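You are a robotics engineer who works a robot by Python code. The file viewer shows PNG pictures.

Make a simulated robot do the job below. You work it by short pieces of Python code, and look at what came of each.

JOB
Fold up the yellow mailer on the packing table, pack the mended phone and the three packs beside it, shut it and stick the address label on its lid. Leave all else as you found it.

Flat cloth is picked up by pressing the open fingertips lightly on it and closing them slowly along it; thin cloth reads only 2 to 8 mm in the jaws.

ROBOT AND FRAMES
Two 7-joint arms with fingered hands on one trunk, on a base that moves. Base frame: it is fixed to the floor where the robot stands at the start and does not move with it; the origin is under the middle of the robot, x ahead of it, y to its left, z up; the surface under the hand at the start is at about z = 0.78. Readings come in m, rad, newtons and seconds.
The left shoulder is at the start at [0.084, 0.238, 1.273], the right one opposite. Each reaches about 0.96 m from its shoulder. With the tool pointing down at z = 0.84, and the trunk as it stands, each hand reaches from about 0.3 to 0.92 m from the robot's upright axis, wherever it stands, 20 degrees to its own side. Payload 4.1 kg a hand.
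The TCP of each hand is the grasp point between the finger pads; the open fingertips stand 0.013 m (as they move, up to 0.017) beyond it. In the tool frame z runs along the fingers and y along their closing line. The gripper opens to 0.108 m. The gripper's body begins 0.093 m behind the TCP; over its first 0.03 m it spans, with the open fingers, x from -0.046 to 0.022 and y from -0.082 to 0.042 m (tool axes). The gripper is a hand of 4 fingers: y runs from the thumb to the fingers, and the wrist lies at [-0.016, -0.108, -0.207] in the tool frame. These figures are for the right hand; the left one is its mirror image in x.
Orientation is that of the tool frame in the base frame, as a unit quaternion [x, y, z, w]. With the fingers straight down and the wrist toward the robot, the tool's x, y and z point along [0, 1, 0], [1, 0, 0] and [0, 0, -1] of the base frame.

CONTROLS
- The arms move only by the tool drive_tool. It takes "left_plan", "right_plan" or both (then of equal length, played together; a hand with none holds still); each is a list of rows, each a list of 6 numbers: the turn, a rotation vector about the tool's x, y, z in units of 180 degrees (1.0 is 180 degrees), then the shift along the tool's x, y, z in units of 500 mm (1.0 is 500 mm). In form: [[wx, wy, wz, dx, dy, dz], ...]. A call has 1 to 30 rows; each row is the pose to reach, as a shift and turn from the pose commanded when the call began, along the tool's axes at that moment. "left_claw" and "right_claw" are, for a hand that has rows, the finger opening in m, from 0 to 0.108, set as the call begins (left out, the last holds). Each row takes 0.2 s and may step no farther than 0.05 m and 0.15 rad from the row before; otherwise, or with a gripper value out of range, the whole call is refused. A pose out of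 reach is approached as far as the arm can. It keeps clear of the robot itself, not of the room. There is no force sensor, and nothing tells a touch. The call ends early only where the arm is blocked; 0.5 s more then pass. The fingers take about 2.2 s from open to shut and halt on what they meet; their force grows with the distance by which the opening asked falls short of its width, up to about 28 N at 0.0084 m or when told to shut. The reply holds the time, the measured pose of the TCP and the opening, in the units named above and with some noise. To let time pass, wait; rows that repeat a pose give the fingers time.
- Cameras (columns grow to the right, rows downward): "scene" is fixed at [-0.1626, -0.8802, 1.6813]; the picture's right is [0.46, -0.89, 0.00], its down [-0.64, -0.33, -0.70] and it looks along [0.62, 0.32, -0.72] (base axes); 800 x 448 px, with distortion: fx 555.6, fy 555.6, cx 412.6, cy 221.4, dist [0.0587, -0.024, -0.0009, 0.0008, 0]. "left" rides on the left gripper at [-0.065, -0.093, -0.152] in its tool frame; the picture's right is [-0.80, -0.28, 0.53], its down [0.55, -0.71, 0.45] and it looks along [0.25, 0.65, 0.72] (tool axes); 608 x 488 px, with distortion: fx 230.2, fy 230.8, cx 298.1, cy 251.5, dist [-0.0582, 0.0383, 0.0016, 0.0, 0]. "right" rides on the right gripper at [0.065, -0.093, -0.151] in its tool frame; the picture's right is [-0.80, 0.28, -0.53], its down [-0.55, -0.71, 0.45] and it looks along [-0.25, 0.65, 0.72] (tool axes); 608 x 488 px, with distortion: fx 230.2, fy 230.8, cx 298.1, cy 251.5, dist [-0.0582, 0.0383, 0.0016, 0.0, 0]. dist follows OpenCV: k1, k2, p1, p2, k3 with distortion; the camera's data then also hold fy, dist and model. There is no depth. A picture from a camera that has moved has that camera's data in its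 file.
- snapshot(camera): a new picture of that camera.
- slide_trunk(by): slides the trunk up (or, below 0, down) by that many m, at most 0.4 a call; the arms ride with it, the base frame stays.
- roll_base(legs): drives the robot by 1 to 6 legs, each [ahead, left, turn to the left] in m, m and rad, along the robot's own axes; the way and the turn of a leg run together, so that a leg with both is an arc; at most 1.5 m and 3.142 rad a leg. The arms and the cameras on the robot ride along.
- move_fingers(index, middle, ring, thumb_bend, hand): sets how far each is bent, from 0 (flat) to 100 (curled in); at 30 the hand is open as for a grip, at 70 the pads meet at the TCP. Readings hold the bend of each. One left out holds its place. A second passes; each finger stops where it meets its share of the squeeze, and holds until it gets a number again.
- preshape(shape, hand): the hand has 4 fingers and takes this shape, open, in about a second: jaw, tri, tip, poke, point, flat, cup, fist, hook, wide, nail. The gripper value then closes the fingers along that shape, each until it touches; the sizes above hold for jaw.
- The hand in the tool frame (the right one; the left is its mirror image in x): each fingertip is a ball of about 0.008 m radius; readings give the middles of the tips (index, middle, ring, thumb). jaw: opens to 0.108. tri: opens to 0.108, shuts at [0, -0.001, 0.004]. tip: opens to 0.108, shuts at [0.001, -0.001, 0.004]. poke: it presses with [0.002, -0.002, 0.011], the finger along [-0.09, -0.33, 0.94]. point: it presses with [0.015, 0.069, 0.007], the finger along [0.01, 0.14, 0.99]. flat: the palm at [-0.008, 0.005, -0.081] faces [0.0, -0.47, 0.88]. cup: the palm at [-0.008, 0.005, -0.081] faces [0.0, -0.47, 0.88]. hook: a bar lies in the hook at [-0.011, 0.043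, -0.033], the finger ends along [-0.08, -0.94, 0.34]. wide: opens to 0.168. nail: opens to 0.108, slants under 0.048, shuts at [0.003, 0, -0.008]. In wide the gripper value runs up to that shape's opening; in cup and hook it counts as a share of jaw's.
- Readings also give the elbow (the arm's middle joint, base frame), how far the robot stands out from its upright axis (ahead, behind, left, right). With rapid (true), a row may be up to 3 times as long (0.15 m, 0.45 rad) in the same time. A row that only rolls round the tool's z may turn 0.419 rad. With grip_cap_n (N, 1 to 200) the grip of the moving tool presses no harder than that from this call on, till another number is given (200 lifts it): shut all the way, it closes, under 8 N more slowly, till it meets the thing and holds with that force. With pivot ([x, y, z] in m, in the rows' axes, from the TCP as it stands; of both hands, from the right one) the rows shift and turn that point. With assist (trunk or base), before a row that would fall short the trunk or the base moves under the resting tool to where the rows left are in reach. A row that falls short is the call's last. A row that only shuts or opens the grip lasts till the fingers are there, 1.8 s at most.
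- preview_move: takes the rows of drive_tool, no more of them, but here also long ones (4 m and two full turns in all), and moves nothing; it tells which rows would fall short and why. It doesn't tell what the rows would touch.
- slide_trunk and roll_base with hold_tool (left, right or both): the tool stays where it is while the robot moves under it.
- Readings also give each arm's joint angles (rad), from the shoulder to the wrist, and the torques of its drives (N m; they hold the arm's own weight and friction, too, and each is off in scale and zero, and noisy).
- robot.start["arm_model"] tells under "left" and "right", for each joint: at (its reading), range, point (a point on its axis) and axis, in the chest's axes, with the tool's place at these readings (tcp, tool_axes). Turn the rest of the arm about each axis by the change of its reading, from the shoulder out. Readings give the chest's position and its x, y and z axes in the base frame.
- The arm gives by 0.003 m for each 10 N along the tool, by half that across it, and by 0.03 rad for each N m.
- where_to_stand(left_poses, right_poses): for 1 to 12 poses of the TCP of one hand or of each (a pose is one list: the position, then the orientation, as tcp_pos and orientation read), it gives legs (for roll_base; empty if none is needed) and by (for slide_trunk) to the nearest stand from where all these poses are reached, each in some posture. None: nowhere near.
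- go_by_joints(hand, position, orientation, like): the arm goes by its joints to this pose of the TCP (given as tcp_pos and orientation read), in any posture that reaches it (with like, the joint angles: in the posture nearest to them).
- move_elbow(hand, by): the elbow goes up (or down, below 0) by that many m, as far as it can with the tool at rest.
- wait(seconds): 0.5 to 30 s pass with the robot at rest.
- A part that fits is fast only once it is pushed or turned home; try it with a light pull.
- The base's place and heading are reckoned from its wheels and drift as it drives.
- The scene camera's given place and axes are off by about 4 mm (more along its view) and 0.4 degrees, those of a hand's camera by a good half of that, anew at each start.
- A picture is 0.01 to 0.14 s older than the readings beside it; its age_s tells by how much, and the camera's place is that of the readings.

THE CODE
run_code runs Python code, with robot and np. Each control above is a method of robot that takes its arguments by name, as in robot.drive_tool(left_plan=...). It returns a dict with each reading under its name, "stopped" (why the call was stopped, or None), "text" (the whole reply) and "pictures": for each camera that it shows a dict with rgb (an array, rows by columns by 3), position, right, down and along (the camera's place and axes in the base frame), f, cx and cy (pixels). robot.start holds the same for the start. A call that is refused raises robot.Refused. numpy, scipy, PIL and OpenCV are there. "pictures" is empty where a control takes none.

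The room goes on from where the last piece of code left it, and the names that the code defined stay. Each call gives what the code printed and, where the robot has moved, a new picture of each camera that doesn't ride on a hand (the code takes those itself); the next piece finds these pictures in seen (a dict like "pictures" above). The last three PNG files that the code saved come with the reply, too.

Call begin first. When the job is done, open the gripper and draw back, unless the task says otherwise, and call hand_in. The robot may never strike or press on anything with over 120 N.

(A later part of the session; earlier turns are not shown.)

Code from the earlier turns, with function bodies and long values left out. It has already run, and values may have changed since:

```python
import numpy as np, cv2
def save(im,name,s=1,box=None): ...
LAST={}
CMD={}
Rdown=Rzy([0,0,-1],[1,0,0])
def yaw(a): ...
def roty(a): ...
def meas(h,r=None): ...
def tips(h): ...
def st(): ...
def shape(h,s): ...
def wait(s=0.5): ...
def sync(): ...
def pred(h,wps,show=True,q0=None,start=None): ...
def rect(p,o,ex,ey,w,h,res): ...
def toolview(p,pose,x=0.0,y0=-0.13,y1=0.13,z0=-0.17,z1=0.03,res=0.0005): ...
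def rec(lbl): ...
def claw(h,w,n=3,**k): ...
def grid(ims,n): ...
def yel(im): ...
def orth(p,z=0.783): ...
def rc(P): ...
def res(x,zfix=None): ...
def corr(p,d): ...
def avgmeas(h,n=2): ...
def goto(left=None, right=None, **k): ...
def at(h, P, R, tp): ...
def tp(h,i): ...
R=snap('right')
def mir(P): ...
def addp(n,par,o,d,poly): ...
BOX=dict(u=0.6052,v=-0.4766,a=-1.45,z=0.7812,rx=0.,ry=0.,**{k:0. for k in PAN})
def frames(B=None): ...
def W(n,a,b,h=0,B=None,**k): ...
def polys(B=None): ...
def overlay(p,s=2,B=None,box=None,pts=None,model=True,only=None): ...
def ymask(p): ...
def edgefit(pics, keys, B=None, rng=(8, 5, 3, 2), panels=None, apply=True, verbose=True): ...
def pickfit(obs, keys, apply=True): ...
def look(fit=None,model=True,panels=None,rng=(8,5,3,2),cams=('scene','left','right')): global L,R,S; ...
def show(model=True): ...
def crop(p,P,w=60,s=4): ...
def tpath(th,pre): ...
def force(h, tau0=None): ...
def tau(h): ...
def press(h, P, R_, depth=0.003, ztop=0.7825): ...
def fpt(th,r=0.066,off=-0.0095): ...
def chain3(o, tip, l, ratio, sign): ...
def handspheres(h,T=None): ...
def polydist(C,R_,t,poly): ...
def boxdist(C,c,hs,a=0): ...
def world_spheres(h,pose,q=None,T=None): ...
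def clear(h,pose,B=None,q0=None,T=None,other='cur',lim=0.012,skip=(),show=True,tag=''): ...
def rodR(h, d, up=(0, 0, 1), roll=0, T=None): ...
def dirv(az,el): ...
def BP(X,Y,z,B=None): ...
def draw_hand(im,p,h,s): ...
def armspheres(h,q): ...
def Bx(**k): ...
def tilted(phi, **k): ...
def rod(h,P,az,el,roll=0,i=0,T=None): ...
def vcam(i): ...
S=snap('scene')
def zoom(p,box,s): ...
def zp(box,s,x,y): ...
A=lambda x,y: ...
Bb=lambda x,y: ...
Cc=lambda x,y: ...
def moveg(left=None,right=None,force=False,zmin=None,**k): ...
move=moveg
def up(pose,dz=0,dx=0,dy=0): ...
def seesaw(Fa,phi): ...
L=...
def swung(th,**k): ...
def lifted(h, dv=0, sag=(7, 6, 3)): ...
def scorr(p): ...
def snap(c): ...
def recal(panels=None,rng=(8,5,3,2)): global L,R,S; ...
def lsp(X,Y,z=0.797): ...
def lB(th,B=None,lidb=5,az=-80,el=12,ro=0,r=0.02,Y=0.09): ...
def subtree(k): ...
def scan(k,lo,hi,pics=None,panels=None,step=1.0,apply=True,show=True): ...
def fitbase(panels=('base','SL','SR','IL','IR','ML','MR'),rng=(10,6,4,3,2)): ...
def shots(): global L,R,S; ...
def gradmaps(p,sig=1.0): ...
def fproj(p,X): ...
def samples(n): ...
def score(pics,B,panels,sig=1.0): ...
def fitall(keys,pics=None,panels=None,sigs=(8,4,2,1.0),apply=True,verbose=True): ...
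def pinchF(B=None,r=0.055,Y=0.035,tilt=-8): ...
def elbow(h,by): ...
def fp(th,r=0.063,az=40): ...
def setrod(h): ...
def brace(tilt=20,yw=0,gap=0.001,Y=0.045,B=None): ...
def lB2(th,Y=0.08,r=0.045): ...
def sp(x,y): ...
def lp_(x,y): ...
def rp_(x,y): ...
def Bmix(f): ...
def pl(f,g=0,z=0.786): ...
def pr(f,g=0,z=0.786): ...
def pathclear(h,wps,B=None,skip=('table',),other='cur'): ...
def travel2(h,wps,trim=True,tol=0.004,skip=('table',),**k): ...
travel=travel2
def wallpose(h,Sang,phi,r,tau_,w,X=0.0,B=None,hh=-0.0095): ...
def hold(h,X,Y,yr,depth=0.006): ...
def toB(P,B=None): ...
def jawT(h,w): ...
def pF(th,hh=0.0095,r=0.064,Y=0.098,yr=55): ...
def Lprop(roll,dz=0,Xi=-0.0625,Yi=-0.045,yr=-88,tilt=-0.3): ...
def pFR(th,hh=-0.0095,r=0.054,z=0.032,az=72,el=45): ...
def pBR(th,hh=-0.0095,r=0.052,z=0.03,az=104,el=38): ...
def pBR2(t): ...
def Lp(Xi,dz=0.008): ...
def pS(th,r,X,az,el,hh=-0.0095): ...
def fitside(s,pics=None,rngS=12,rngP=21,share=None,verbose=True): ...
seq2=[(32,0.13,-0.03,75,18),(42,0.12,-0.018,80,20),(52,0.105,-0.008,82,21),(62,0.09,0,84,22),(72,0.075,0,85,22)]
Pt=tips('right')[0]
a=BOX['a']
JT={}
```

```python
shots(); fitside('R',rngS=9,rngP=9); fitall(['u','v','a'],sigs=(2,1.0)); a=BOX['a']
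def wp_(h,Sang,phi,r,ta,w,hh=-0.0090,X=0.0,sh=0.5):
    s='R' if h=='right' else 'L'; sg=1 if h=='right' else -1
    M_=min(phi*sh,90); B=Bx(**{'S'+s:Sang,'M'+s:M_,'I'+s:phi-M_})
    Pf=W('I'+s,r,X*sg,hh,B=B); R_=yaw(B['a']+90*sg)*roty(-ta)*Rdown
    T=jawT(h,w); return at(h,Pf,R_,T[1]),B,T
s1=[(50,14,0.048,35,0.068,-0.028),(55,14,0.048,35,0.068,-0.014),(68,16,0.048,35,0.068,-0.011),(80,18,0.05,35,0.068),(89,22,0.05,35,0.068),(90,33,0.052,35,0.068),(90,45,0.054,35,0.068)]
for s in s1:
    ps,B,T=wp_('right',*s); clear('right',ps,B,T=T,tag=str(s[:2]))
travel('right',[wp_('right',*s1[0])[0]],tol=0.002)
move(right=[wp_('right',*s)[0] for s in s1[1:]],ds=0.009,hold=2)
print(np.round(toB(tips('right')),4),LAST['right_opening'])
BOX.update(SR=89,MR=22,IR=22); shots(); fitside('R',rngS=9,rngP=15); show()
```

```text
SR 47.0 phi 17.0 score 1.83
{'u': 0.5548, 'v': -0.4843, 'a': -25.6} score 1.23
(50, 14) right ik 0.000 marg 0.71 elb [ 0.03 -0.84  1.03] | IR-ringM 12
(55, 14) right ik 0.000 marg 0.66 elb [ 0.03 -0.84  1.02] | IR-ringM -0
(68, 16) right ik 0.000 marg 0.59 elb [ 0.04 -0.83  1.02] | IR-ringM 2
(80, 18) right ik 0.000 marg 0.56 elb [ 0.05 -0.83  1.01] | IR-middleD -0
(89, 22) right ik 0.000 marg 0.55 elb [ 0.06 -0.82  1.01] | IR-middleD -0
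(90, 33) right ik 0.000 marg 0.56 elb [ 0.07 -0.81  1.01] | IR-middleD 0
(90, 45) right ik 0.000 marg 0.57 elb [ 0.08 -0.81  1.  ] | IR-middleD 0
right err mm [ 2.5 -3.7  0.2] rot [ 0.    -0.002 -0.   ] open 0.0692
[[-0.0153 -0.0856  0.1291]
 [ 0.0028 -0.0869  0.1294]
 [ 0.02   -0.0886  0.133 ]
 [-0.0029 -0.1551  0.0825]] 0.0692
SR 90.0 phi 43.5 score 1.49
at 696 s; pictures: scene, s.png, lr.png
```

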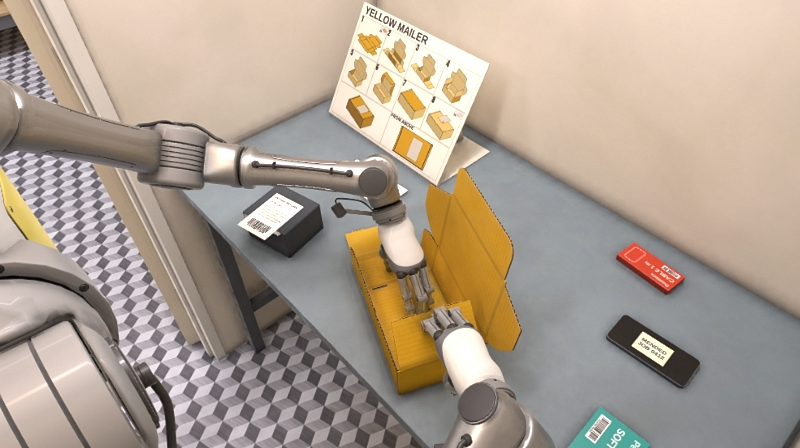

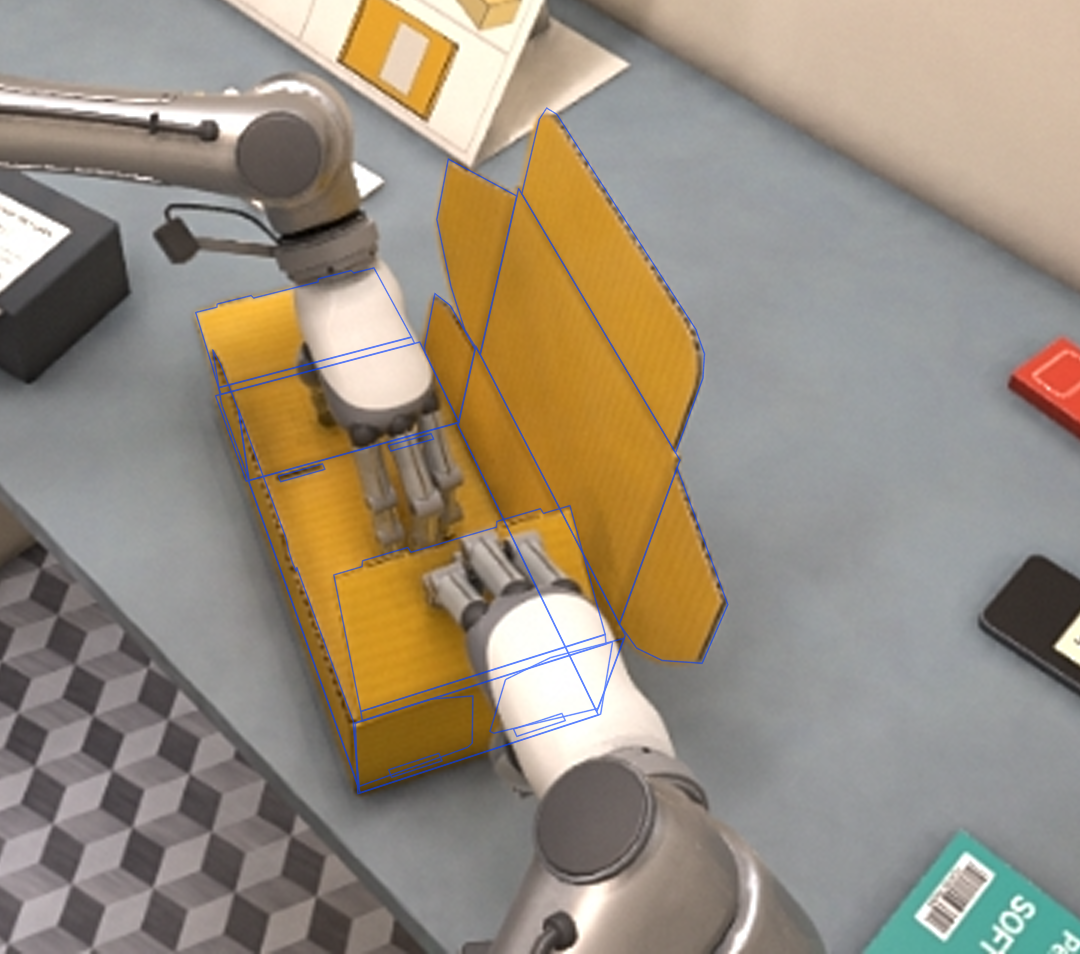

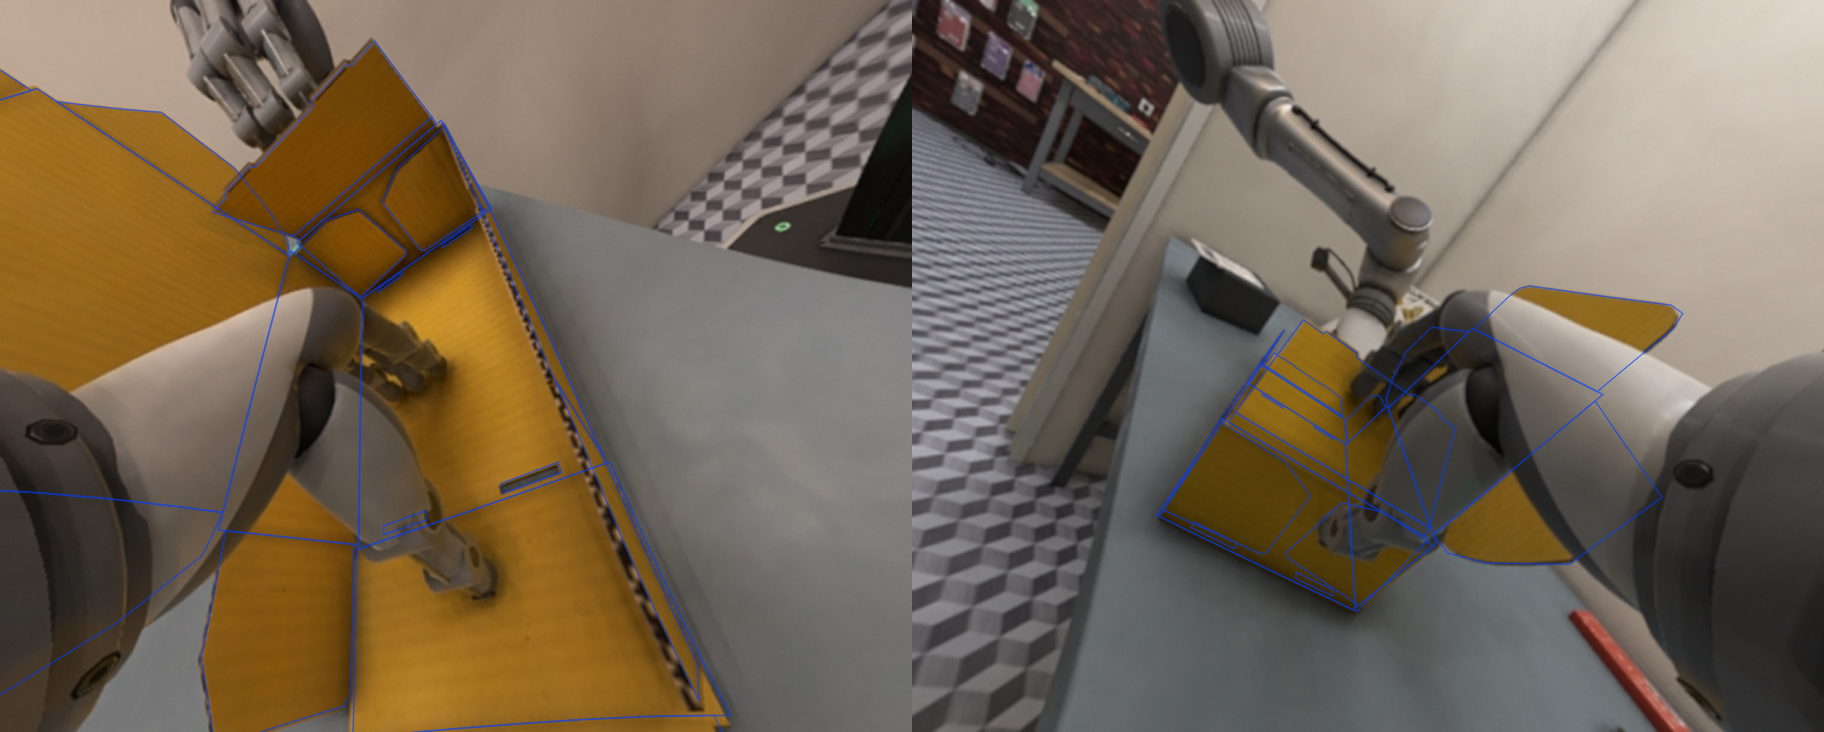

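```python
def wp2(h,phi,r,ta,ty=0.0088,hh=-0.009,wmax=0.068,sh=0.5):
    sg=1 if h=='right' else -1
    ps,B,T=wp_(h,90,phi,r,ta,0.05,hh,sh=sh); Pf=toB(ps[0]+ps[1].apply(T[1]))
    w=(sg*Pf[1]+0.118+ty)/np.cos(np.radians(ta))-0.0155
    w=float(np.clip(w,0,wmax)); ps,B,T=wp_(h,90,phi,r,ta,w,hh,sh=sh)
    return ps,B,T,w
s2=[(58,0.055,35),(70,0.055,35),(80,0.055,32),(90,0.055,28),(100,0.055,25),(112,0.055,20),(124,0.055,16),(136,0.055,12),(146,0.055,9),(156,0.055,6),(165,0.055,4),(173,0.055,2),(180,0.055,0)]
for s in s2:
    ps,B,T,w=wp2('right',*s); clear('right',ps,B,T=T,tag='%d w%.3f'%(s[0],w),lim=0.008); 
def step(h,s,**k):
    ps,B,T,w=wp2(h,*s,**k); off=OFF[h]
    move(**{h:(ps[0]+off,ps[1]),('rc' if h=='right' else 'lc'):w},ds=0.006,dr=0.03,hold=1,quiet=True)
    e=ps[0]-meas(h)[0]; OFF[h]=np.clip(off+0.4*e,-0.005,0.005)
    Tt=toB(tips(h)); print(s[0],'w %.3f open %.4f'%(w,LAST[h+'_opening']),'mid',np.round(Tt[1],4),'thumb',np.round(Tt[3],4),'err',np.round(e*1000,1))
OFF={'right':np.array([-0.002,0.003,0.0]),'left':np.zeros(3)}
for s in s2[:5]: step('right',s)
BOX.update(SR=89,MR=50,IR=50); shots(); fitside('R',rngS=9,rngP=15); show()
```

```text
58 w0.050 right ik 0.000 marg 0.57 elb [ 0.08 -0.79  1.  ] | IR-middleD 0, MR-thumbD 3, SR-thumbD 3
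70 w0.059 right ik 0.000 marg 0.61 elb [ 0.08 -0.79  0.99] | IR-middleD -0, SR-thumbD 1, MR-thumbD 5, FR-thumbD 6
80 w0.062 right ik 0.000 marg 0.61 elb [ 0.09 -0.79  0.99] | IR-middleD -0, SR-thumbD 1, FR-thumbD 4
90 w0.062 right ik 0.000 marg 0.60 elb [ 0.09 -0.79  1.  ] | IR-middleD -0, SR-thumbD 1, FR-thumbD 4
100 w0.061 right ik 0.000 marg 0.60 elb [ 0.1  -0.79  1.  ] | IR-indexD -0, SR-thumbD 1, FR-thumbD 4
112 w0.057 right ik 0.000 marg 0.59 elb [ 0.11 -0.79  1.  ] | IR-indexD -0, SR-thumbD 1, FR-thumbD 4
124 w0.052 right ik 0.000 marg 0.60 elb [ 0.11 -0.79  1.  ] | IR-indexD -0, SR-thumbD 1, FR-thumbD 4
136 w0.045 right ik 0.000 marg 0.60 elb [ 0.12 -0.79  1.  ] | IR-indexD -0, SR-thumbD 1, FR-thumbD 4
146 w0.038 right ik 0.000 marg 0.61 elb [ 0.12 -0.79  1.  ] | IR-indexD -0, SR-thumbD 1, FR-thumbD 4
156 w0.031 right ik 0.000 marg 0.61 elb [ 0.13 -0.79  1.  ] | IR-indexD -0, SR-thumbD 1, FR-thumbD 4
165 w0.023 right ik 0.000 marg 0.62 elb [ 0.13 -0.79  1.  ] | IR-indexD -0, SR-thumbD 1, FR-thumbD 4
173 w0.015 right ik 0.000 marg 0.62 elb [ 0.13 -0.79  1.  ] | IR-indexD -0, SR-thumbD 1, FR-thumbD 4
180 w0.009 right ik 0.000 marg 0.62 elb [ 0.14 -0.79  1.  ] | IR-indexD -0, SR-thumbD 1, FR-indexD 3, BR-ringD 3
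58 w 0.050 open 0.0486 mid [-0.0006 -0.0766  0.1208] thumb [-0.0072 -0.129   0.0846] err [ 1.1  0.9 -0.4]
70 w 0.059 open 0.0603 mid [ 0.     -0.0637  0.1116] thumb [-0.0055 -0.129   0.0685] err [0.1 0.4 0.5]
80 w 0.062 open 0.0618 mid [ 0.0012 -0.0624  0.1021] thumb [-0.0053 -0.1284  0.0618] err [-0.4  1.   0.4]
90 w 0.062 open 0.0615 mid [ 0.0011 -0.0578  0.0937] thumb [-0.0053 -0.1263  0.0579] err [-1.2 -0.8 -1. ]
100 w 0.061 open 0.0620 mid [-0.0008 -0.0569  0.0822] thumb [-0.006  -0.1277  0.0507] err [-0.1 -0.2  0.1]
SR 90.5 phi 99.0 score 1.17
at 702 s; pictures: scene, s.png, lr.png
```

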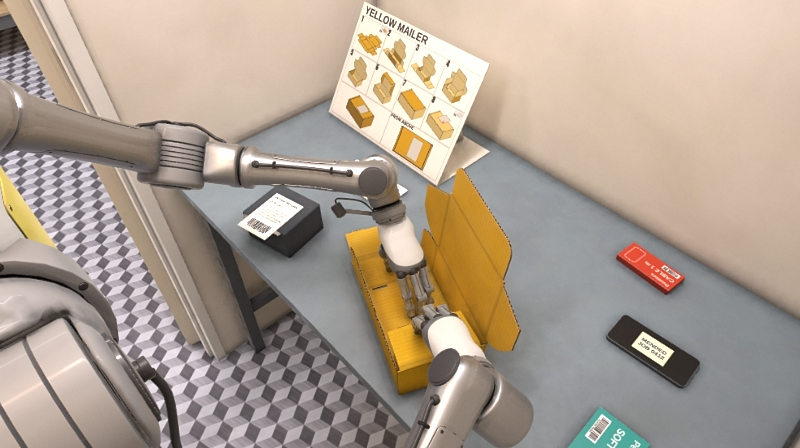

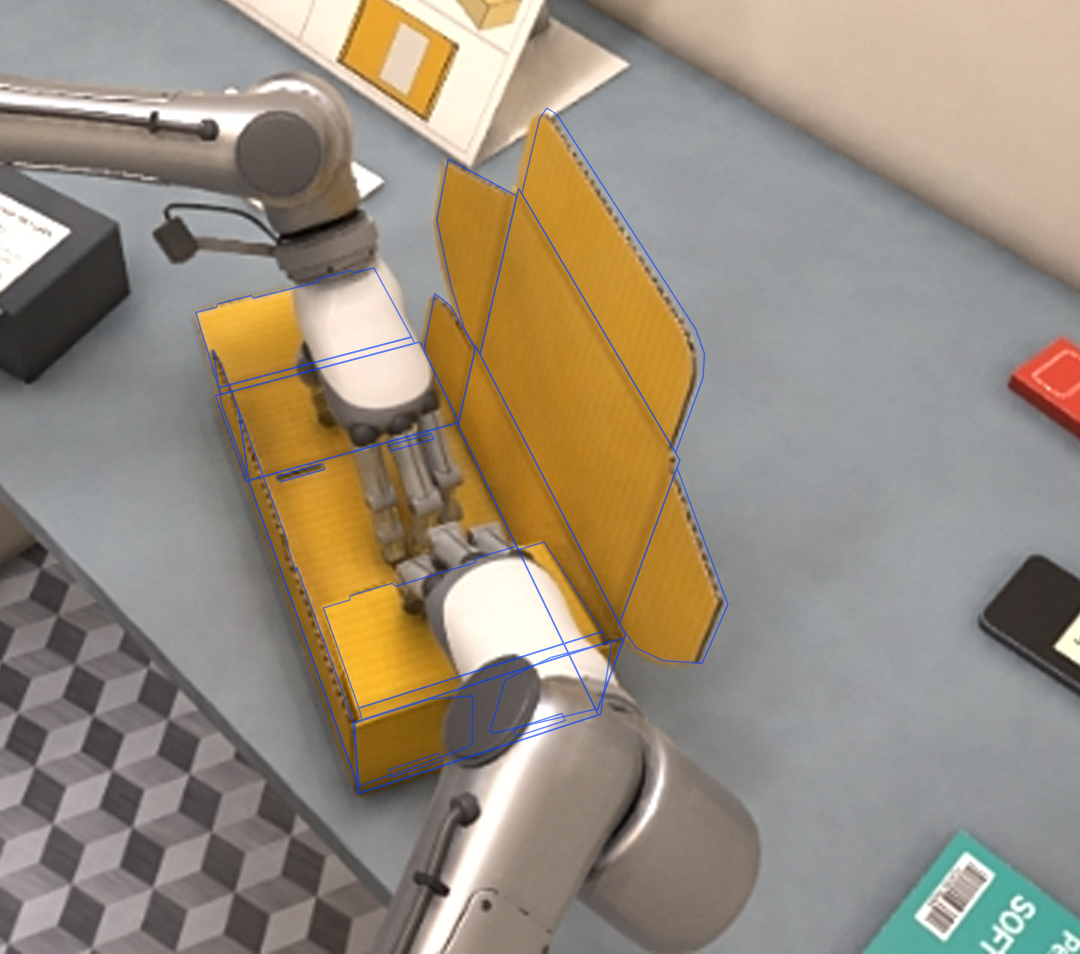

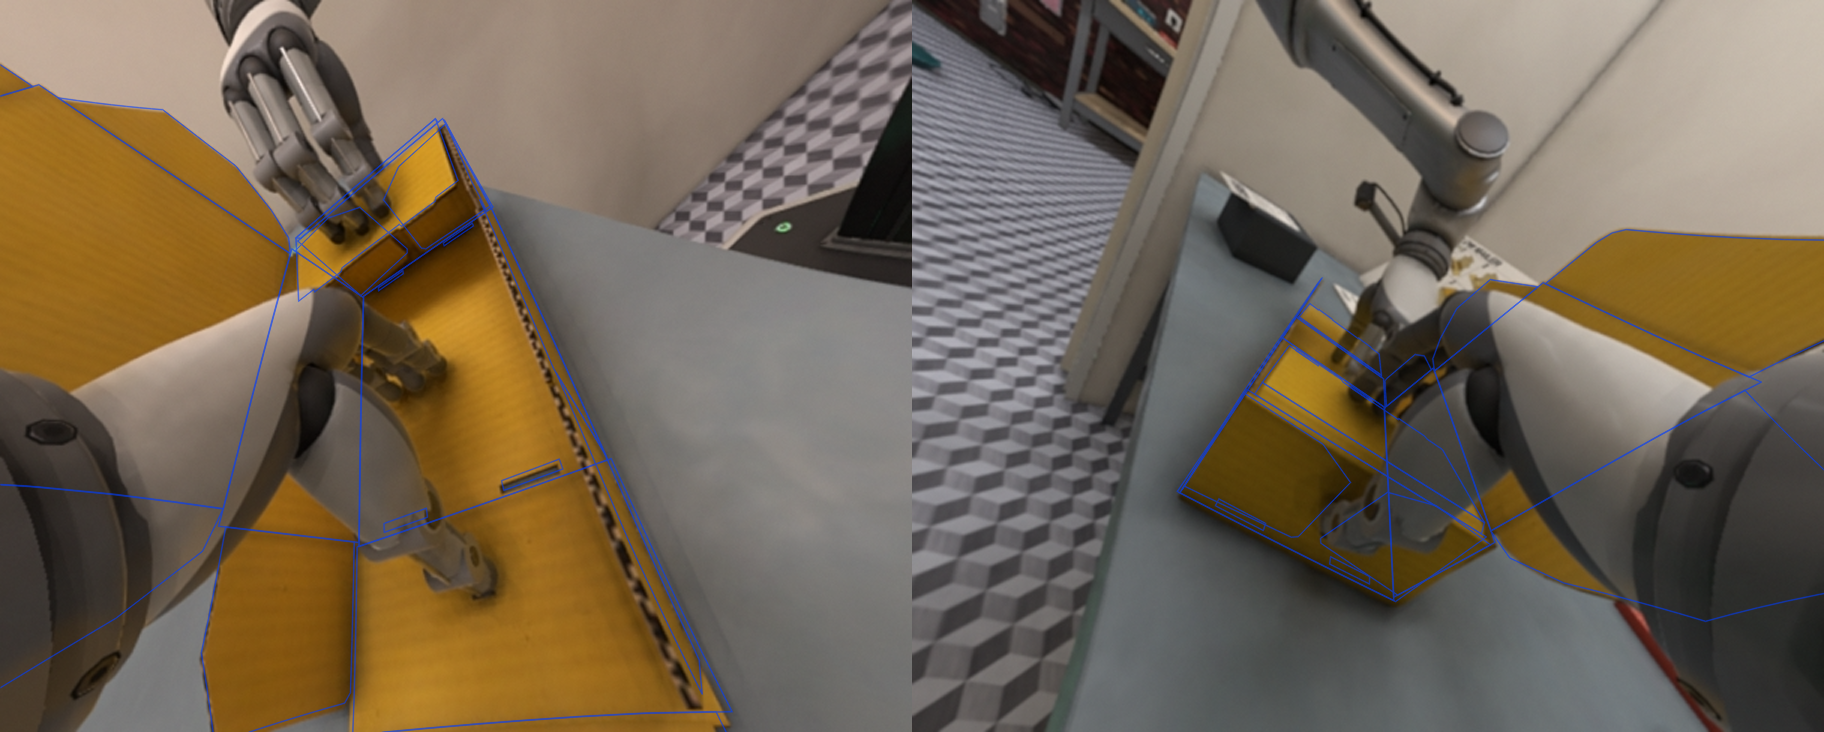

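```python
for s in s2[5:9]: step('right',s,sh=0.6)
BOX.update(SR=90,MR=85,IR=61); shots(); fitside('R',rngS=6,rngP=15,share=0.6); scan('B',75,95,panels=['B','lid','T','DR','DL']); show(); save(zoom(L,(170,60,350,220),6),'z')
```

```text
112 w 0.058 open 0.0547 mid [-0.002  -0.0598  0.0688] thumb [-0.0089 -0.1263  0.0457] err [1.8 0.  0.5]
124 w 0.053 open 0.0518 mid [ 0.     -0.0622  0.058 ] thumb [-0.0053 -0.1266  0.04  ] err [-1.3  0.7 -0.6]
136 w 0.046 open 0.0430 mid [-0.001  -0.0695  0.0468] thumb [-0.0084 -0.1255  0.0362] err [ 0.7 -0.2 -0.3]
146 w 0.039 open 0.0371 mid [-0.0007 -0.074   0.0382] thumb [-0.0087 -0.1253  0.0307] err [ 0.5 -1.2  0.4]
SR 95.5 phi 136.5 score 1.03
B 84.25 score 0.96 median 0.19
at 707 s; pictures: scene, s.png, lr.png, z.png
```

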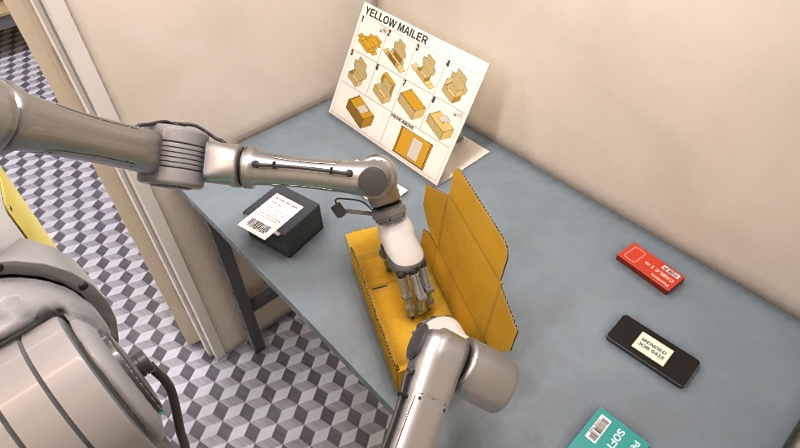

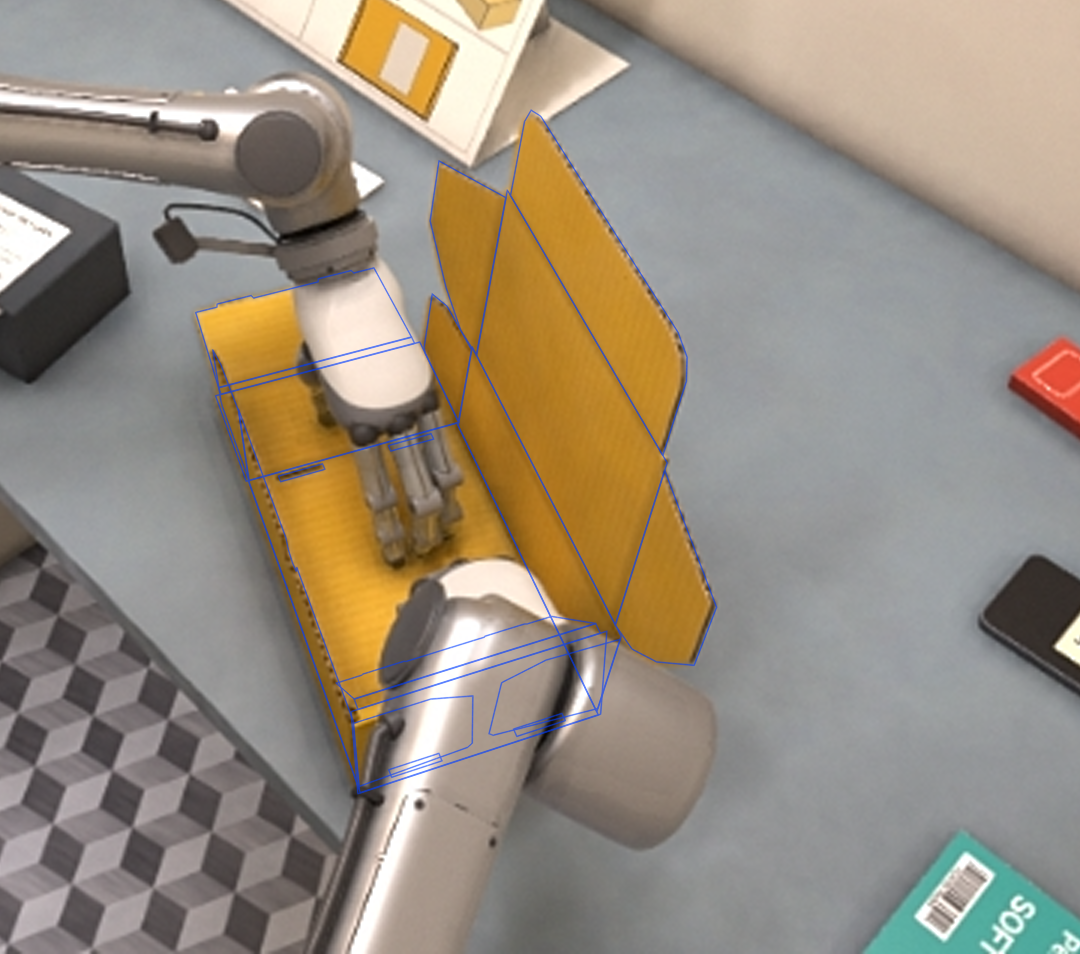

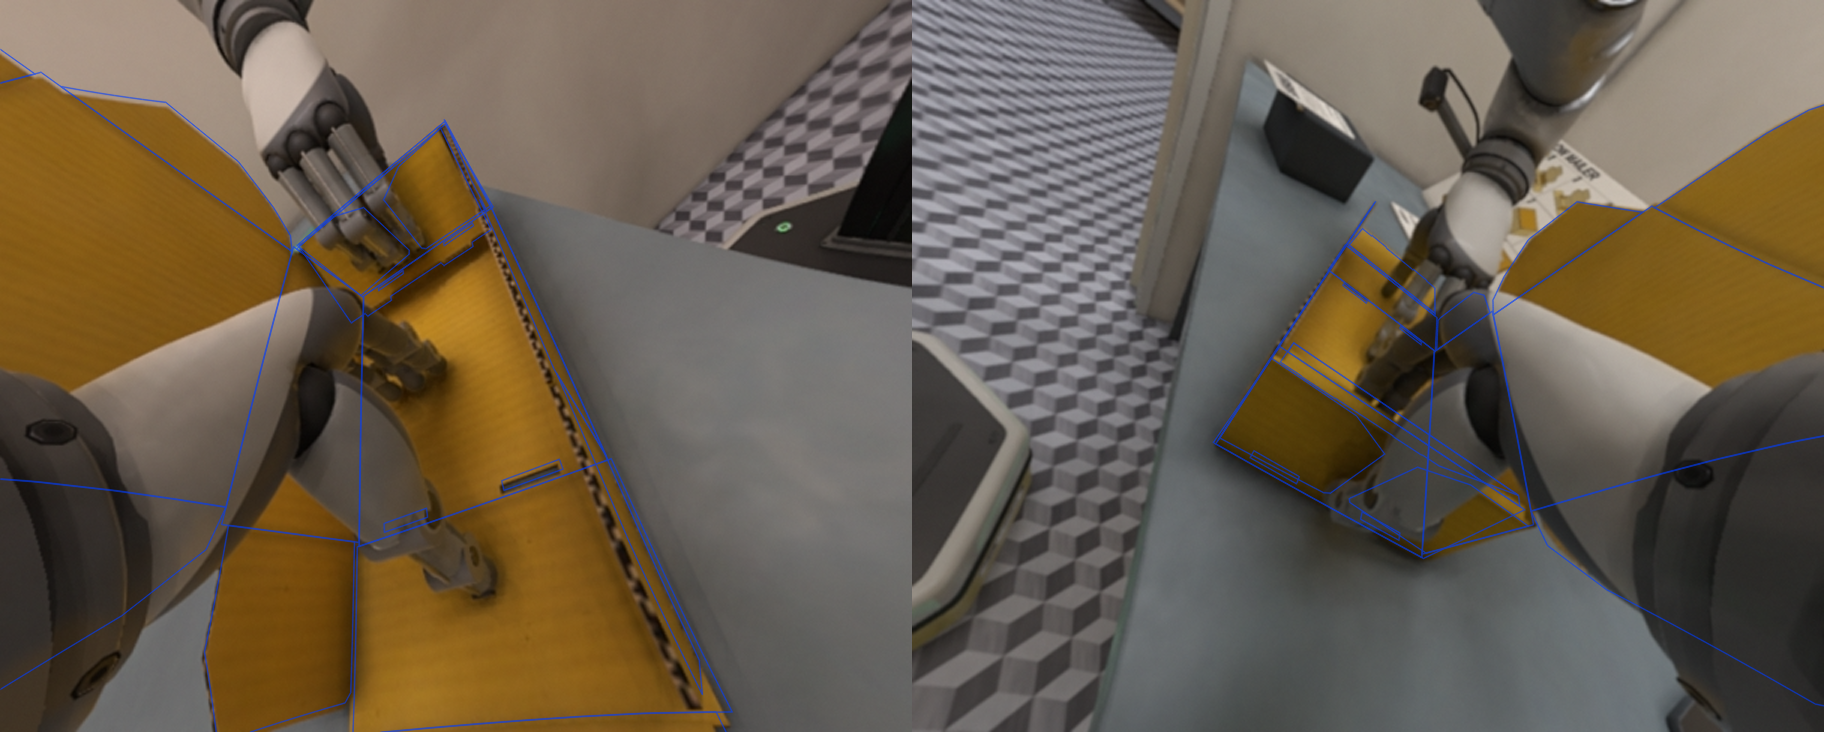

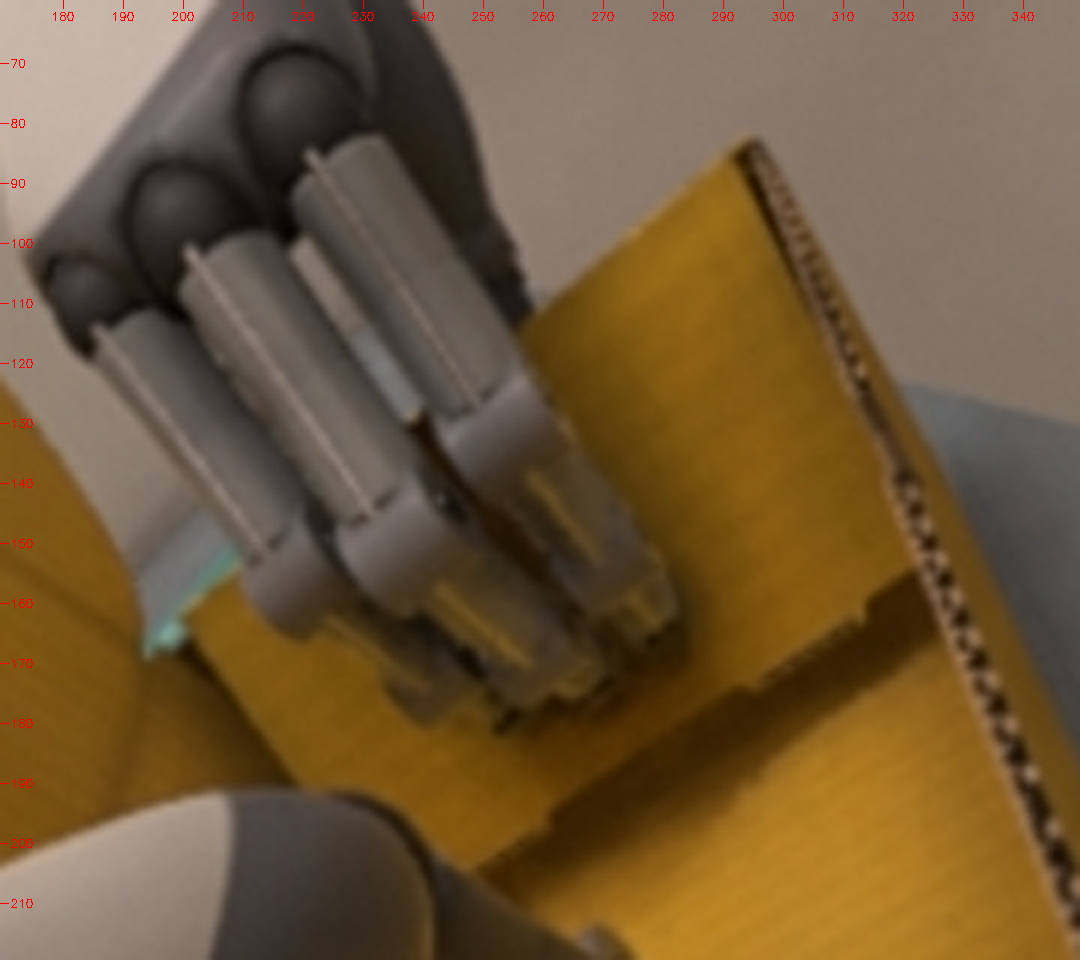

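```python
ims=[]
for s in s2[9:]:
    step('right',s,sh=0.55); L=snap('left'); ims.append(zoom(L,(220,90,340,210),5))
BOX.update(SR=90,MR=90,IR=90); shots(); save(np.hstack(ims),'z'); show()
```

```text
156 w 0.031 open 0.0263 mid [ 0.0002 -0.087   0.0316] thumb [-0.0093 -0.1213  0.0297] err [0.1 2.4 1.8]
165 w 0.023 open 0.0230 mid [-0.0008 -0.0892  0.0287] thumb [-0.0099 -0.1226  0.0276] err [-0.6 -0.3  0.4]
173 w 0.015 open 0.0174 mid [ 0.0015 -0.0968  0.0263] thumb [-0.01   -0.121   0.0284] err [-1.6 -0.7 -0.5]
180 w 0.009 open 0.0135 mid [ 0.0001 -0.1001  0.0273] thumb [-0.0111 -0.12    0.0282] err [-0.9 -1.8 -1.3]
at 712 s; pictures: scene, s.png, lr.png
```

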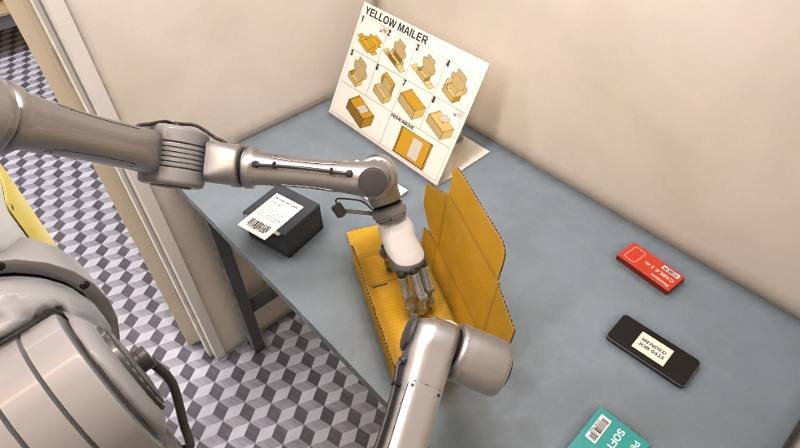

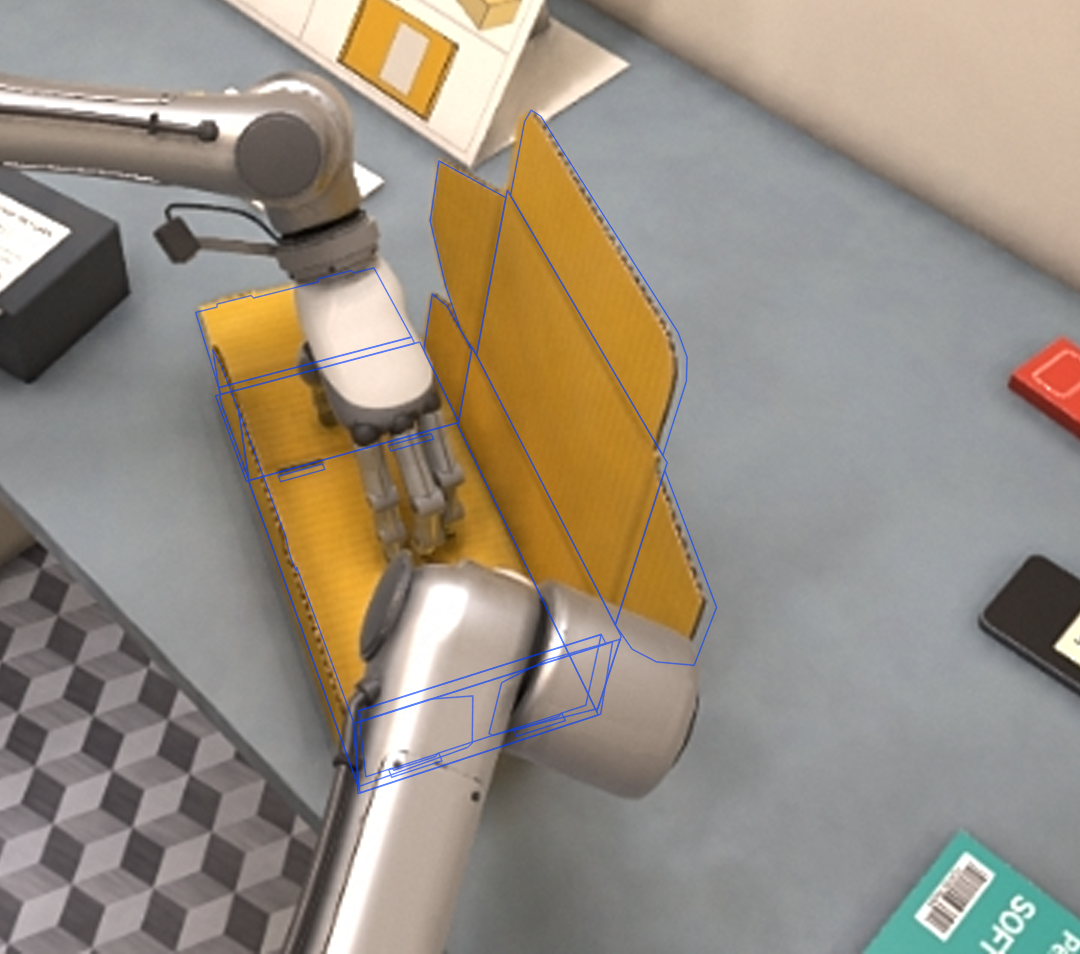

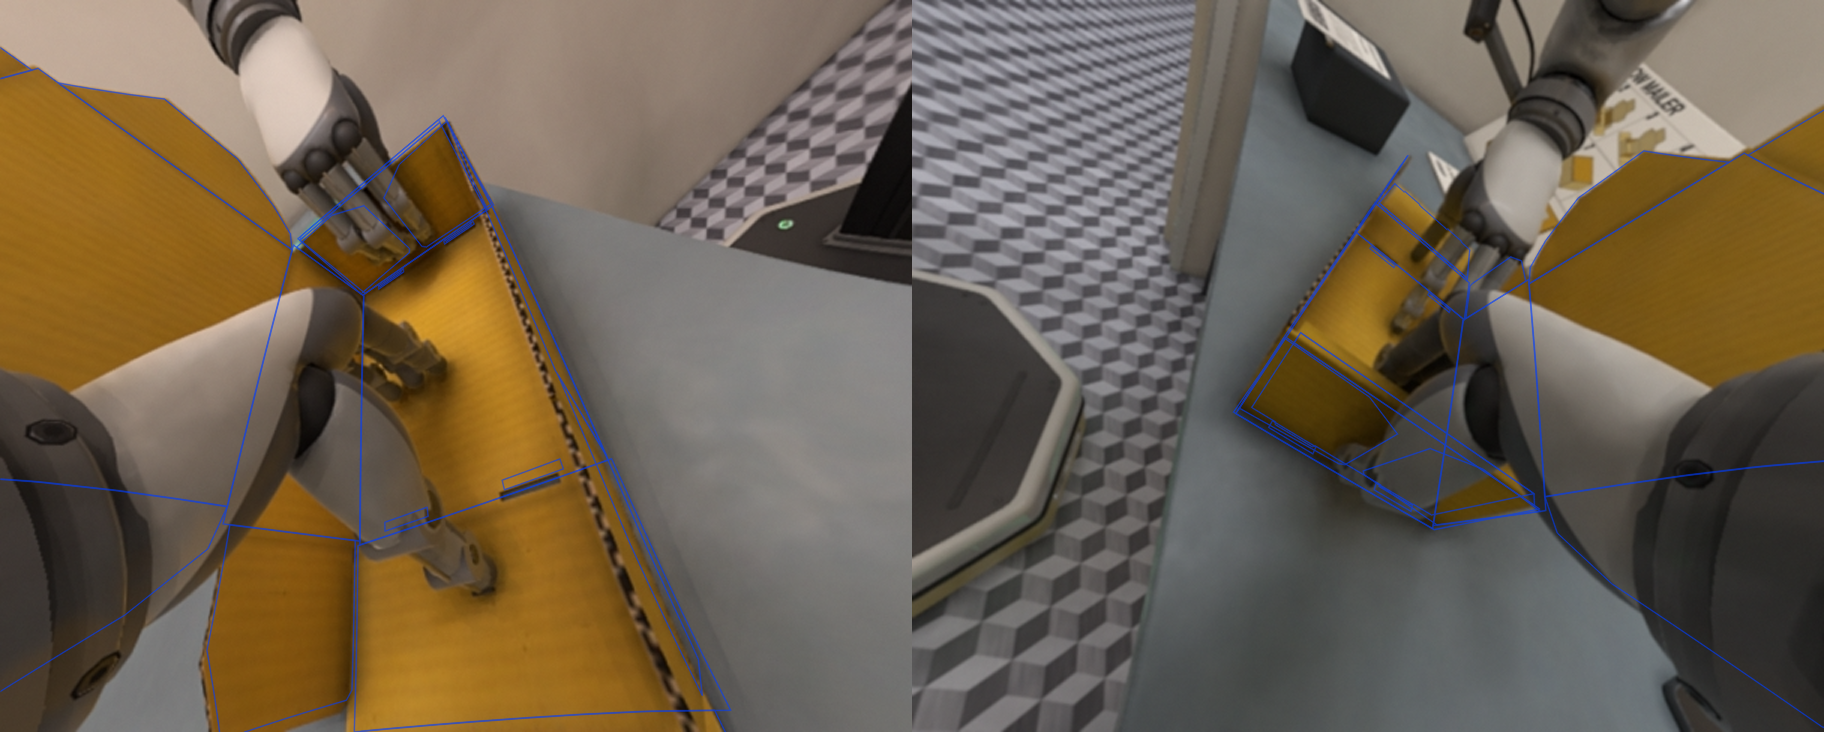

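```python
fitall(['u','v','a'],panels=['base','SL','IL','F','FL','BL'],sigs=(4,2,1.0)); scan('B',75,95,panels=['B','lid','T','DR','DL']); a=BOX['a']
print(np.round(toB(tips('right')),4),LAST['right_opening'],LAST['right_bend'])
save(np.hstack(ims),'z1'); save(np.hstack([zoom(L,(220,100,340,210),8),zoom(R,(200,200,320,310),8)]),'z2')
```

```text
{'u': 0.557, 'v': -0.4802, 'a': -26.5} score 1.36
B 84.5 score 0.92 median 0.20
[[-0.0162 -0.1052  0.0257]
 [ 0.0016 -0.1048  0.0273]
 [ 0.0179 -0.105   0.0304]
 [-0.0094 -0.1249  0.0282]] 0.0135 [68.0, 68.0, 67.0, 67.0]
at 712 s; pictures: z2.png
```

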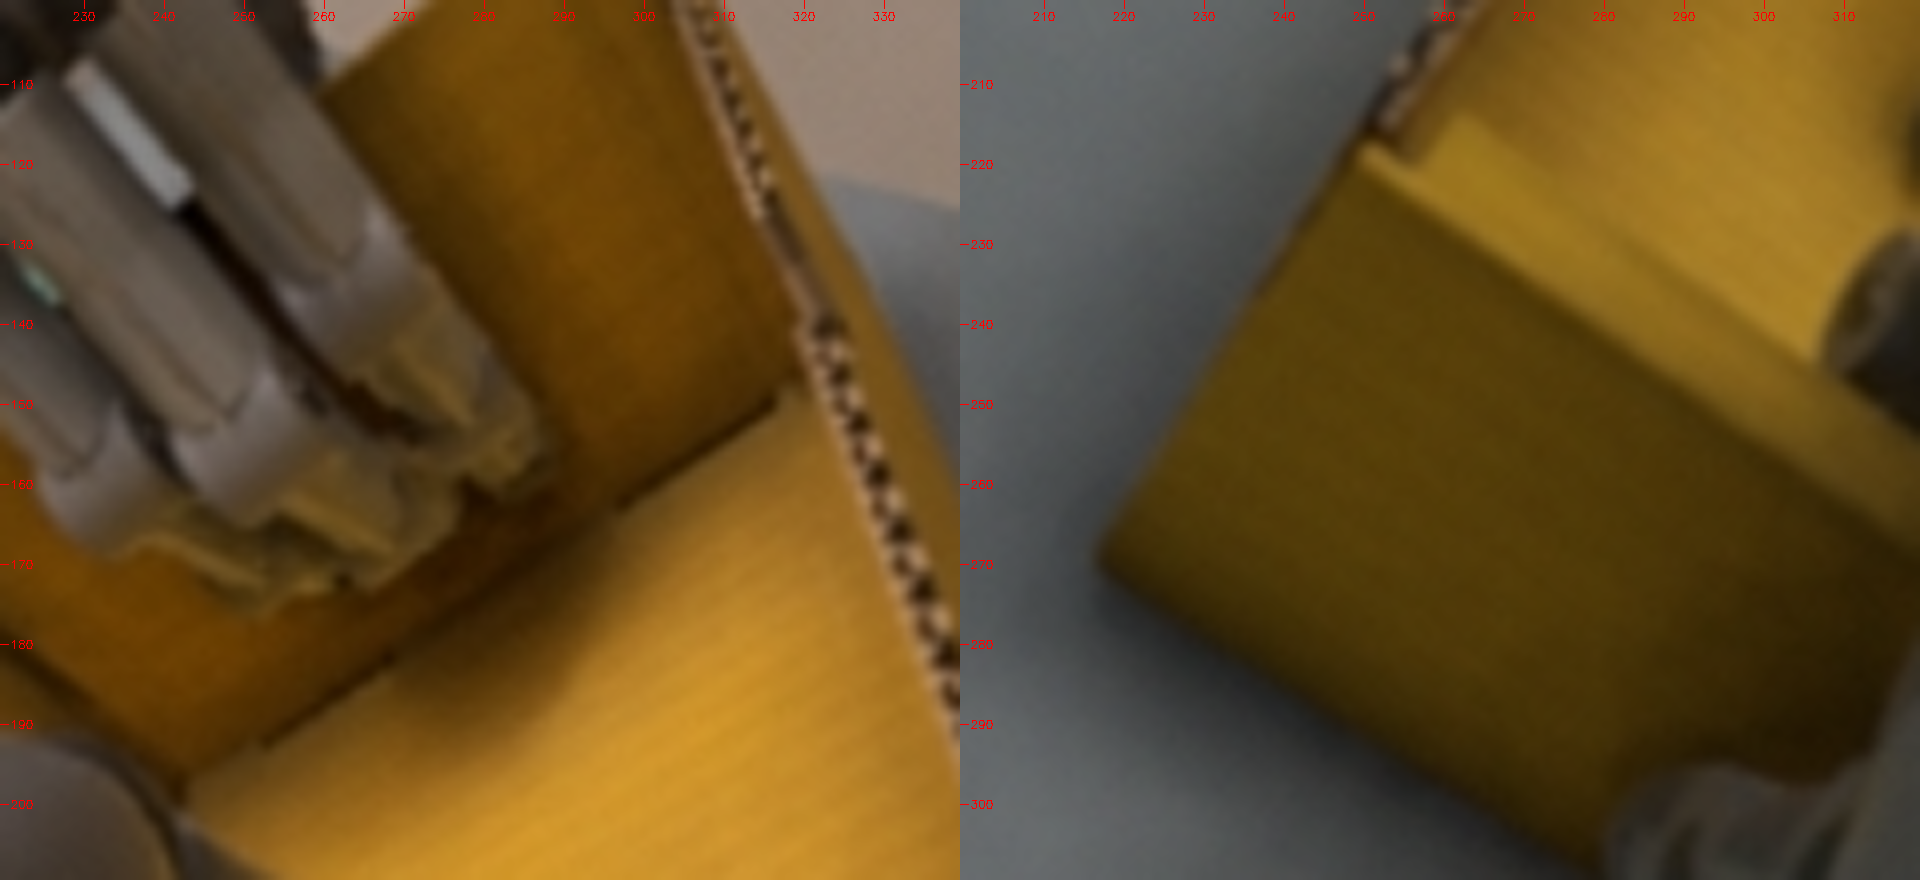

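```python
claw('right',0.002,4,grip_cap_n=20); print(LAST['right_opening'],np.round(toB(tips('right')),4)); wait(3); L1=snap('left')
claw('right',0.022,4); L2=snap('left'); claw('right',0.045,5); wait(1.0); shots()
print(LAST['right_opening'],np.round(toB(tips('right')),4))
save(np.hstack([zoom(p,(220,80,340,210),5) for p in (L1,L2,L)]),'z'); show()
```

```text
0.0125 [[-0.0177 -0.1055  0.0261]
 [ 0.0017 -0.1044  0.0266]
 [ 0.0186 -0.1045  0.0297]
 [-0.0093 -0.1248  0.0284]]
0.0461 [[-0.0183 -0.0885  0.023 ]
 [ 0.0001 -0.0893  0.0227]
 [ 0.0174 -0.0895  0.0268]
 [-0.0059 -0.1499  0.0234]]
at 721 s; pictures: scene, z.png, s.png, lr.png
```

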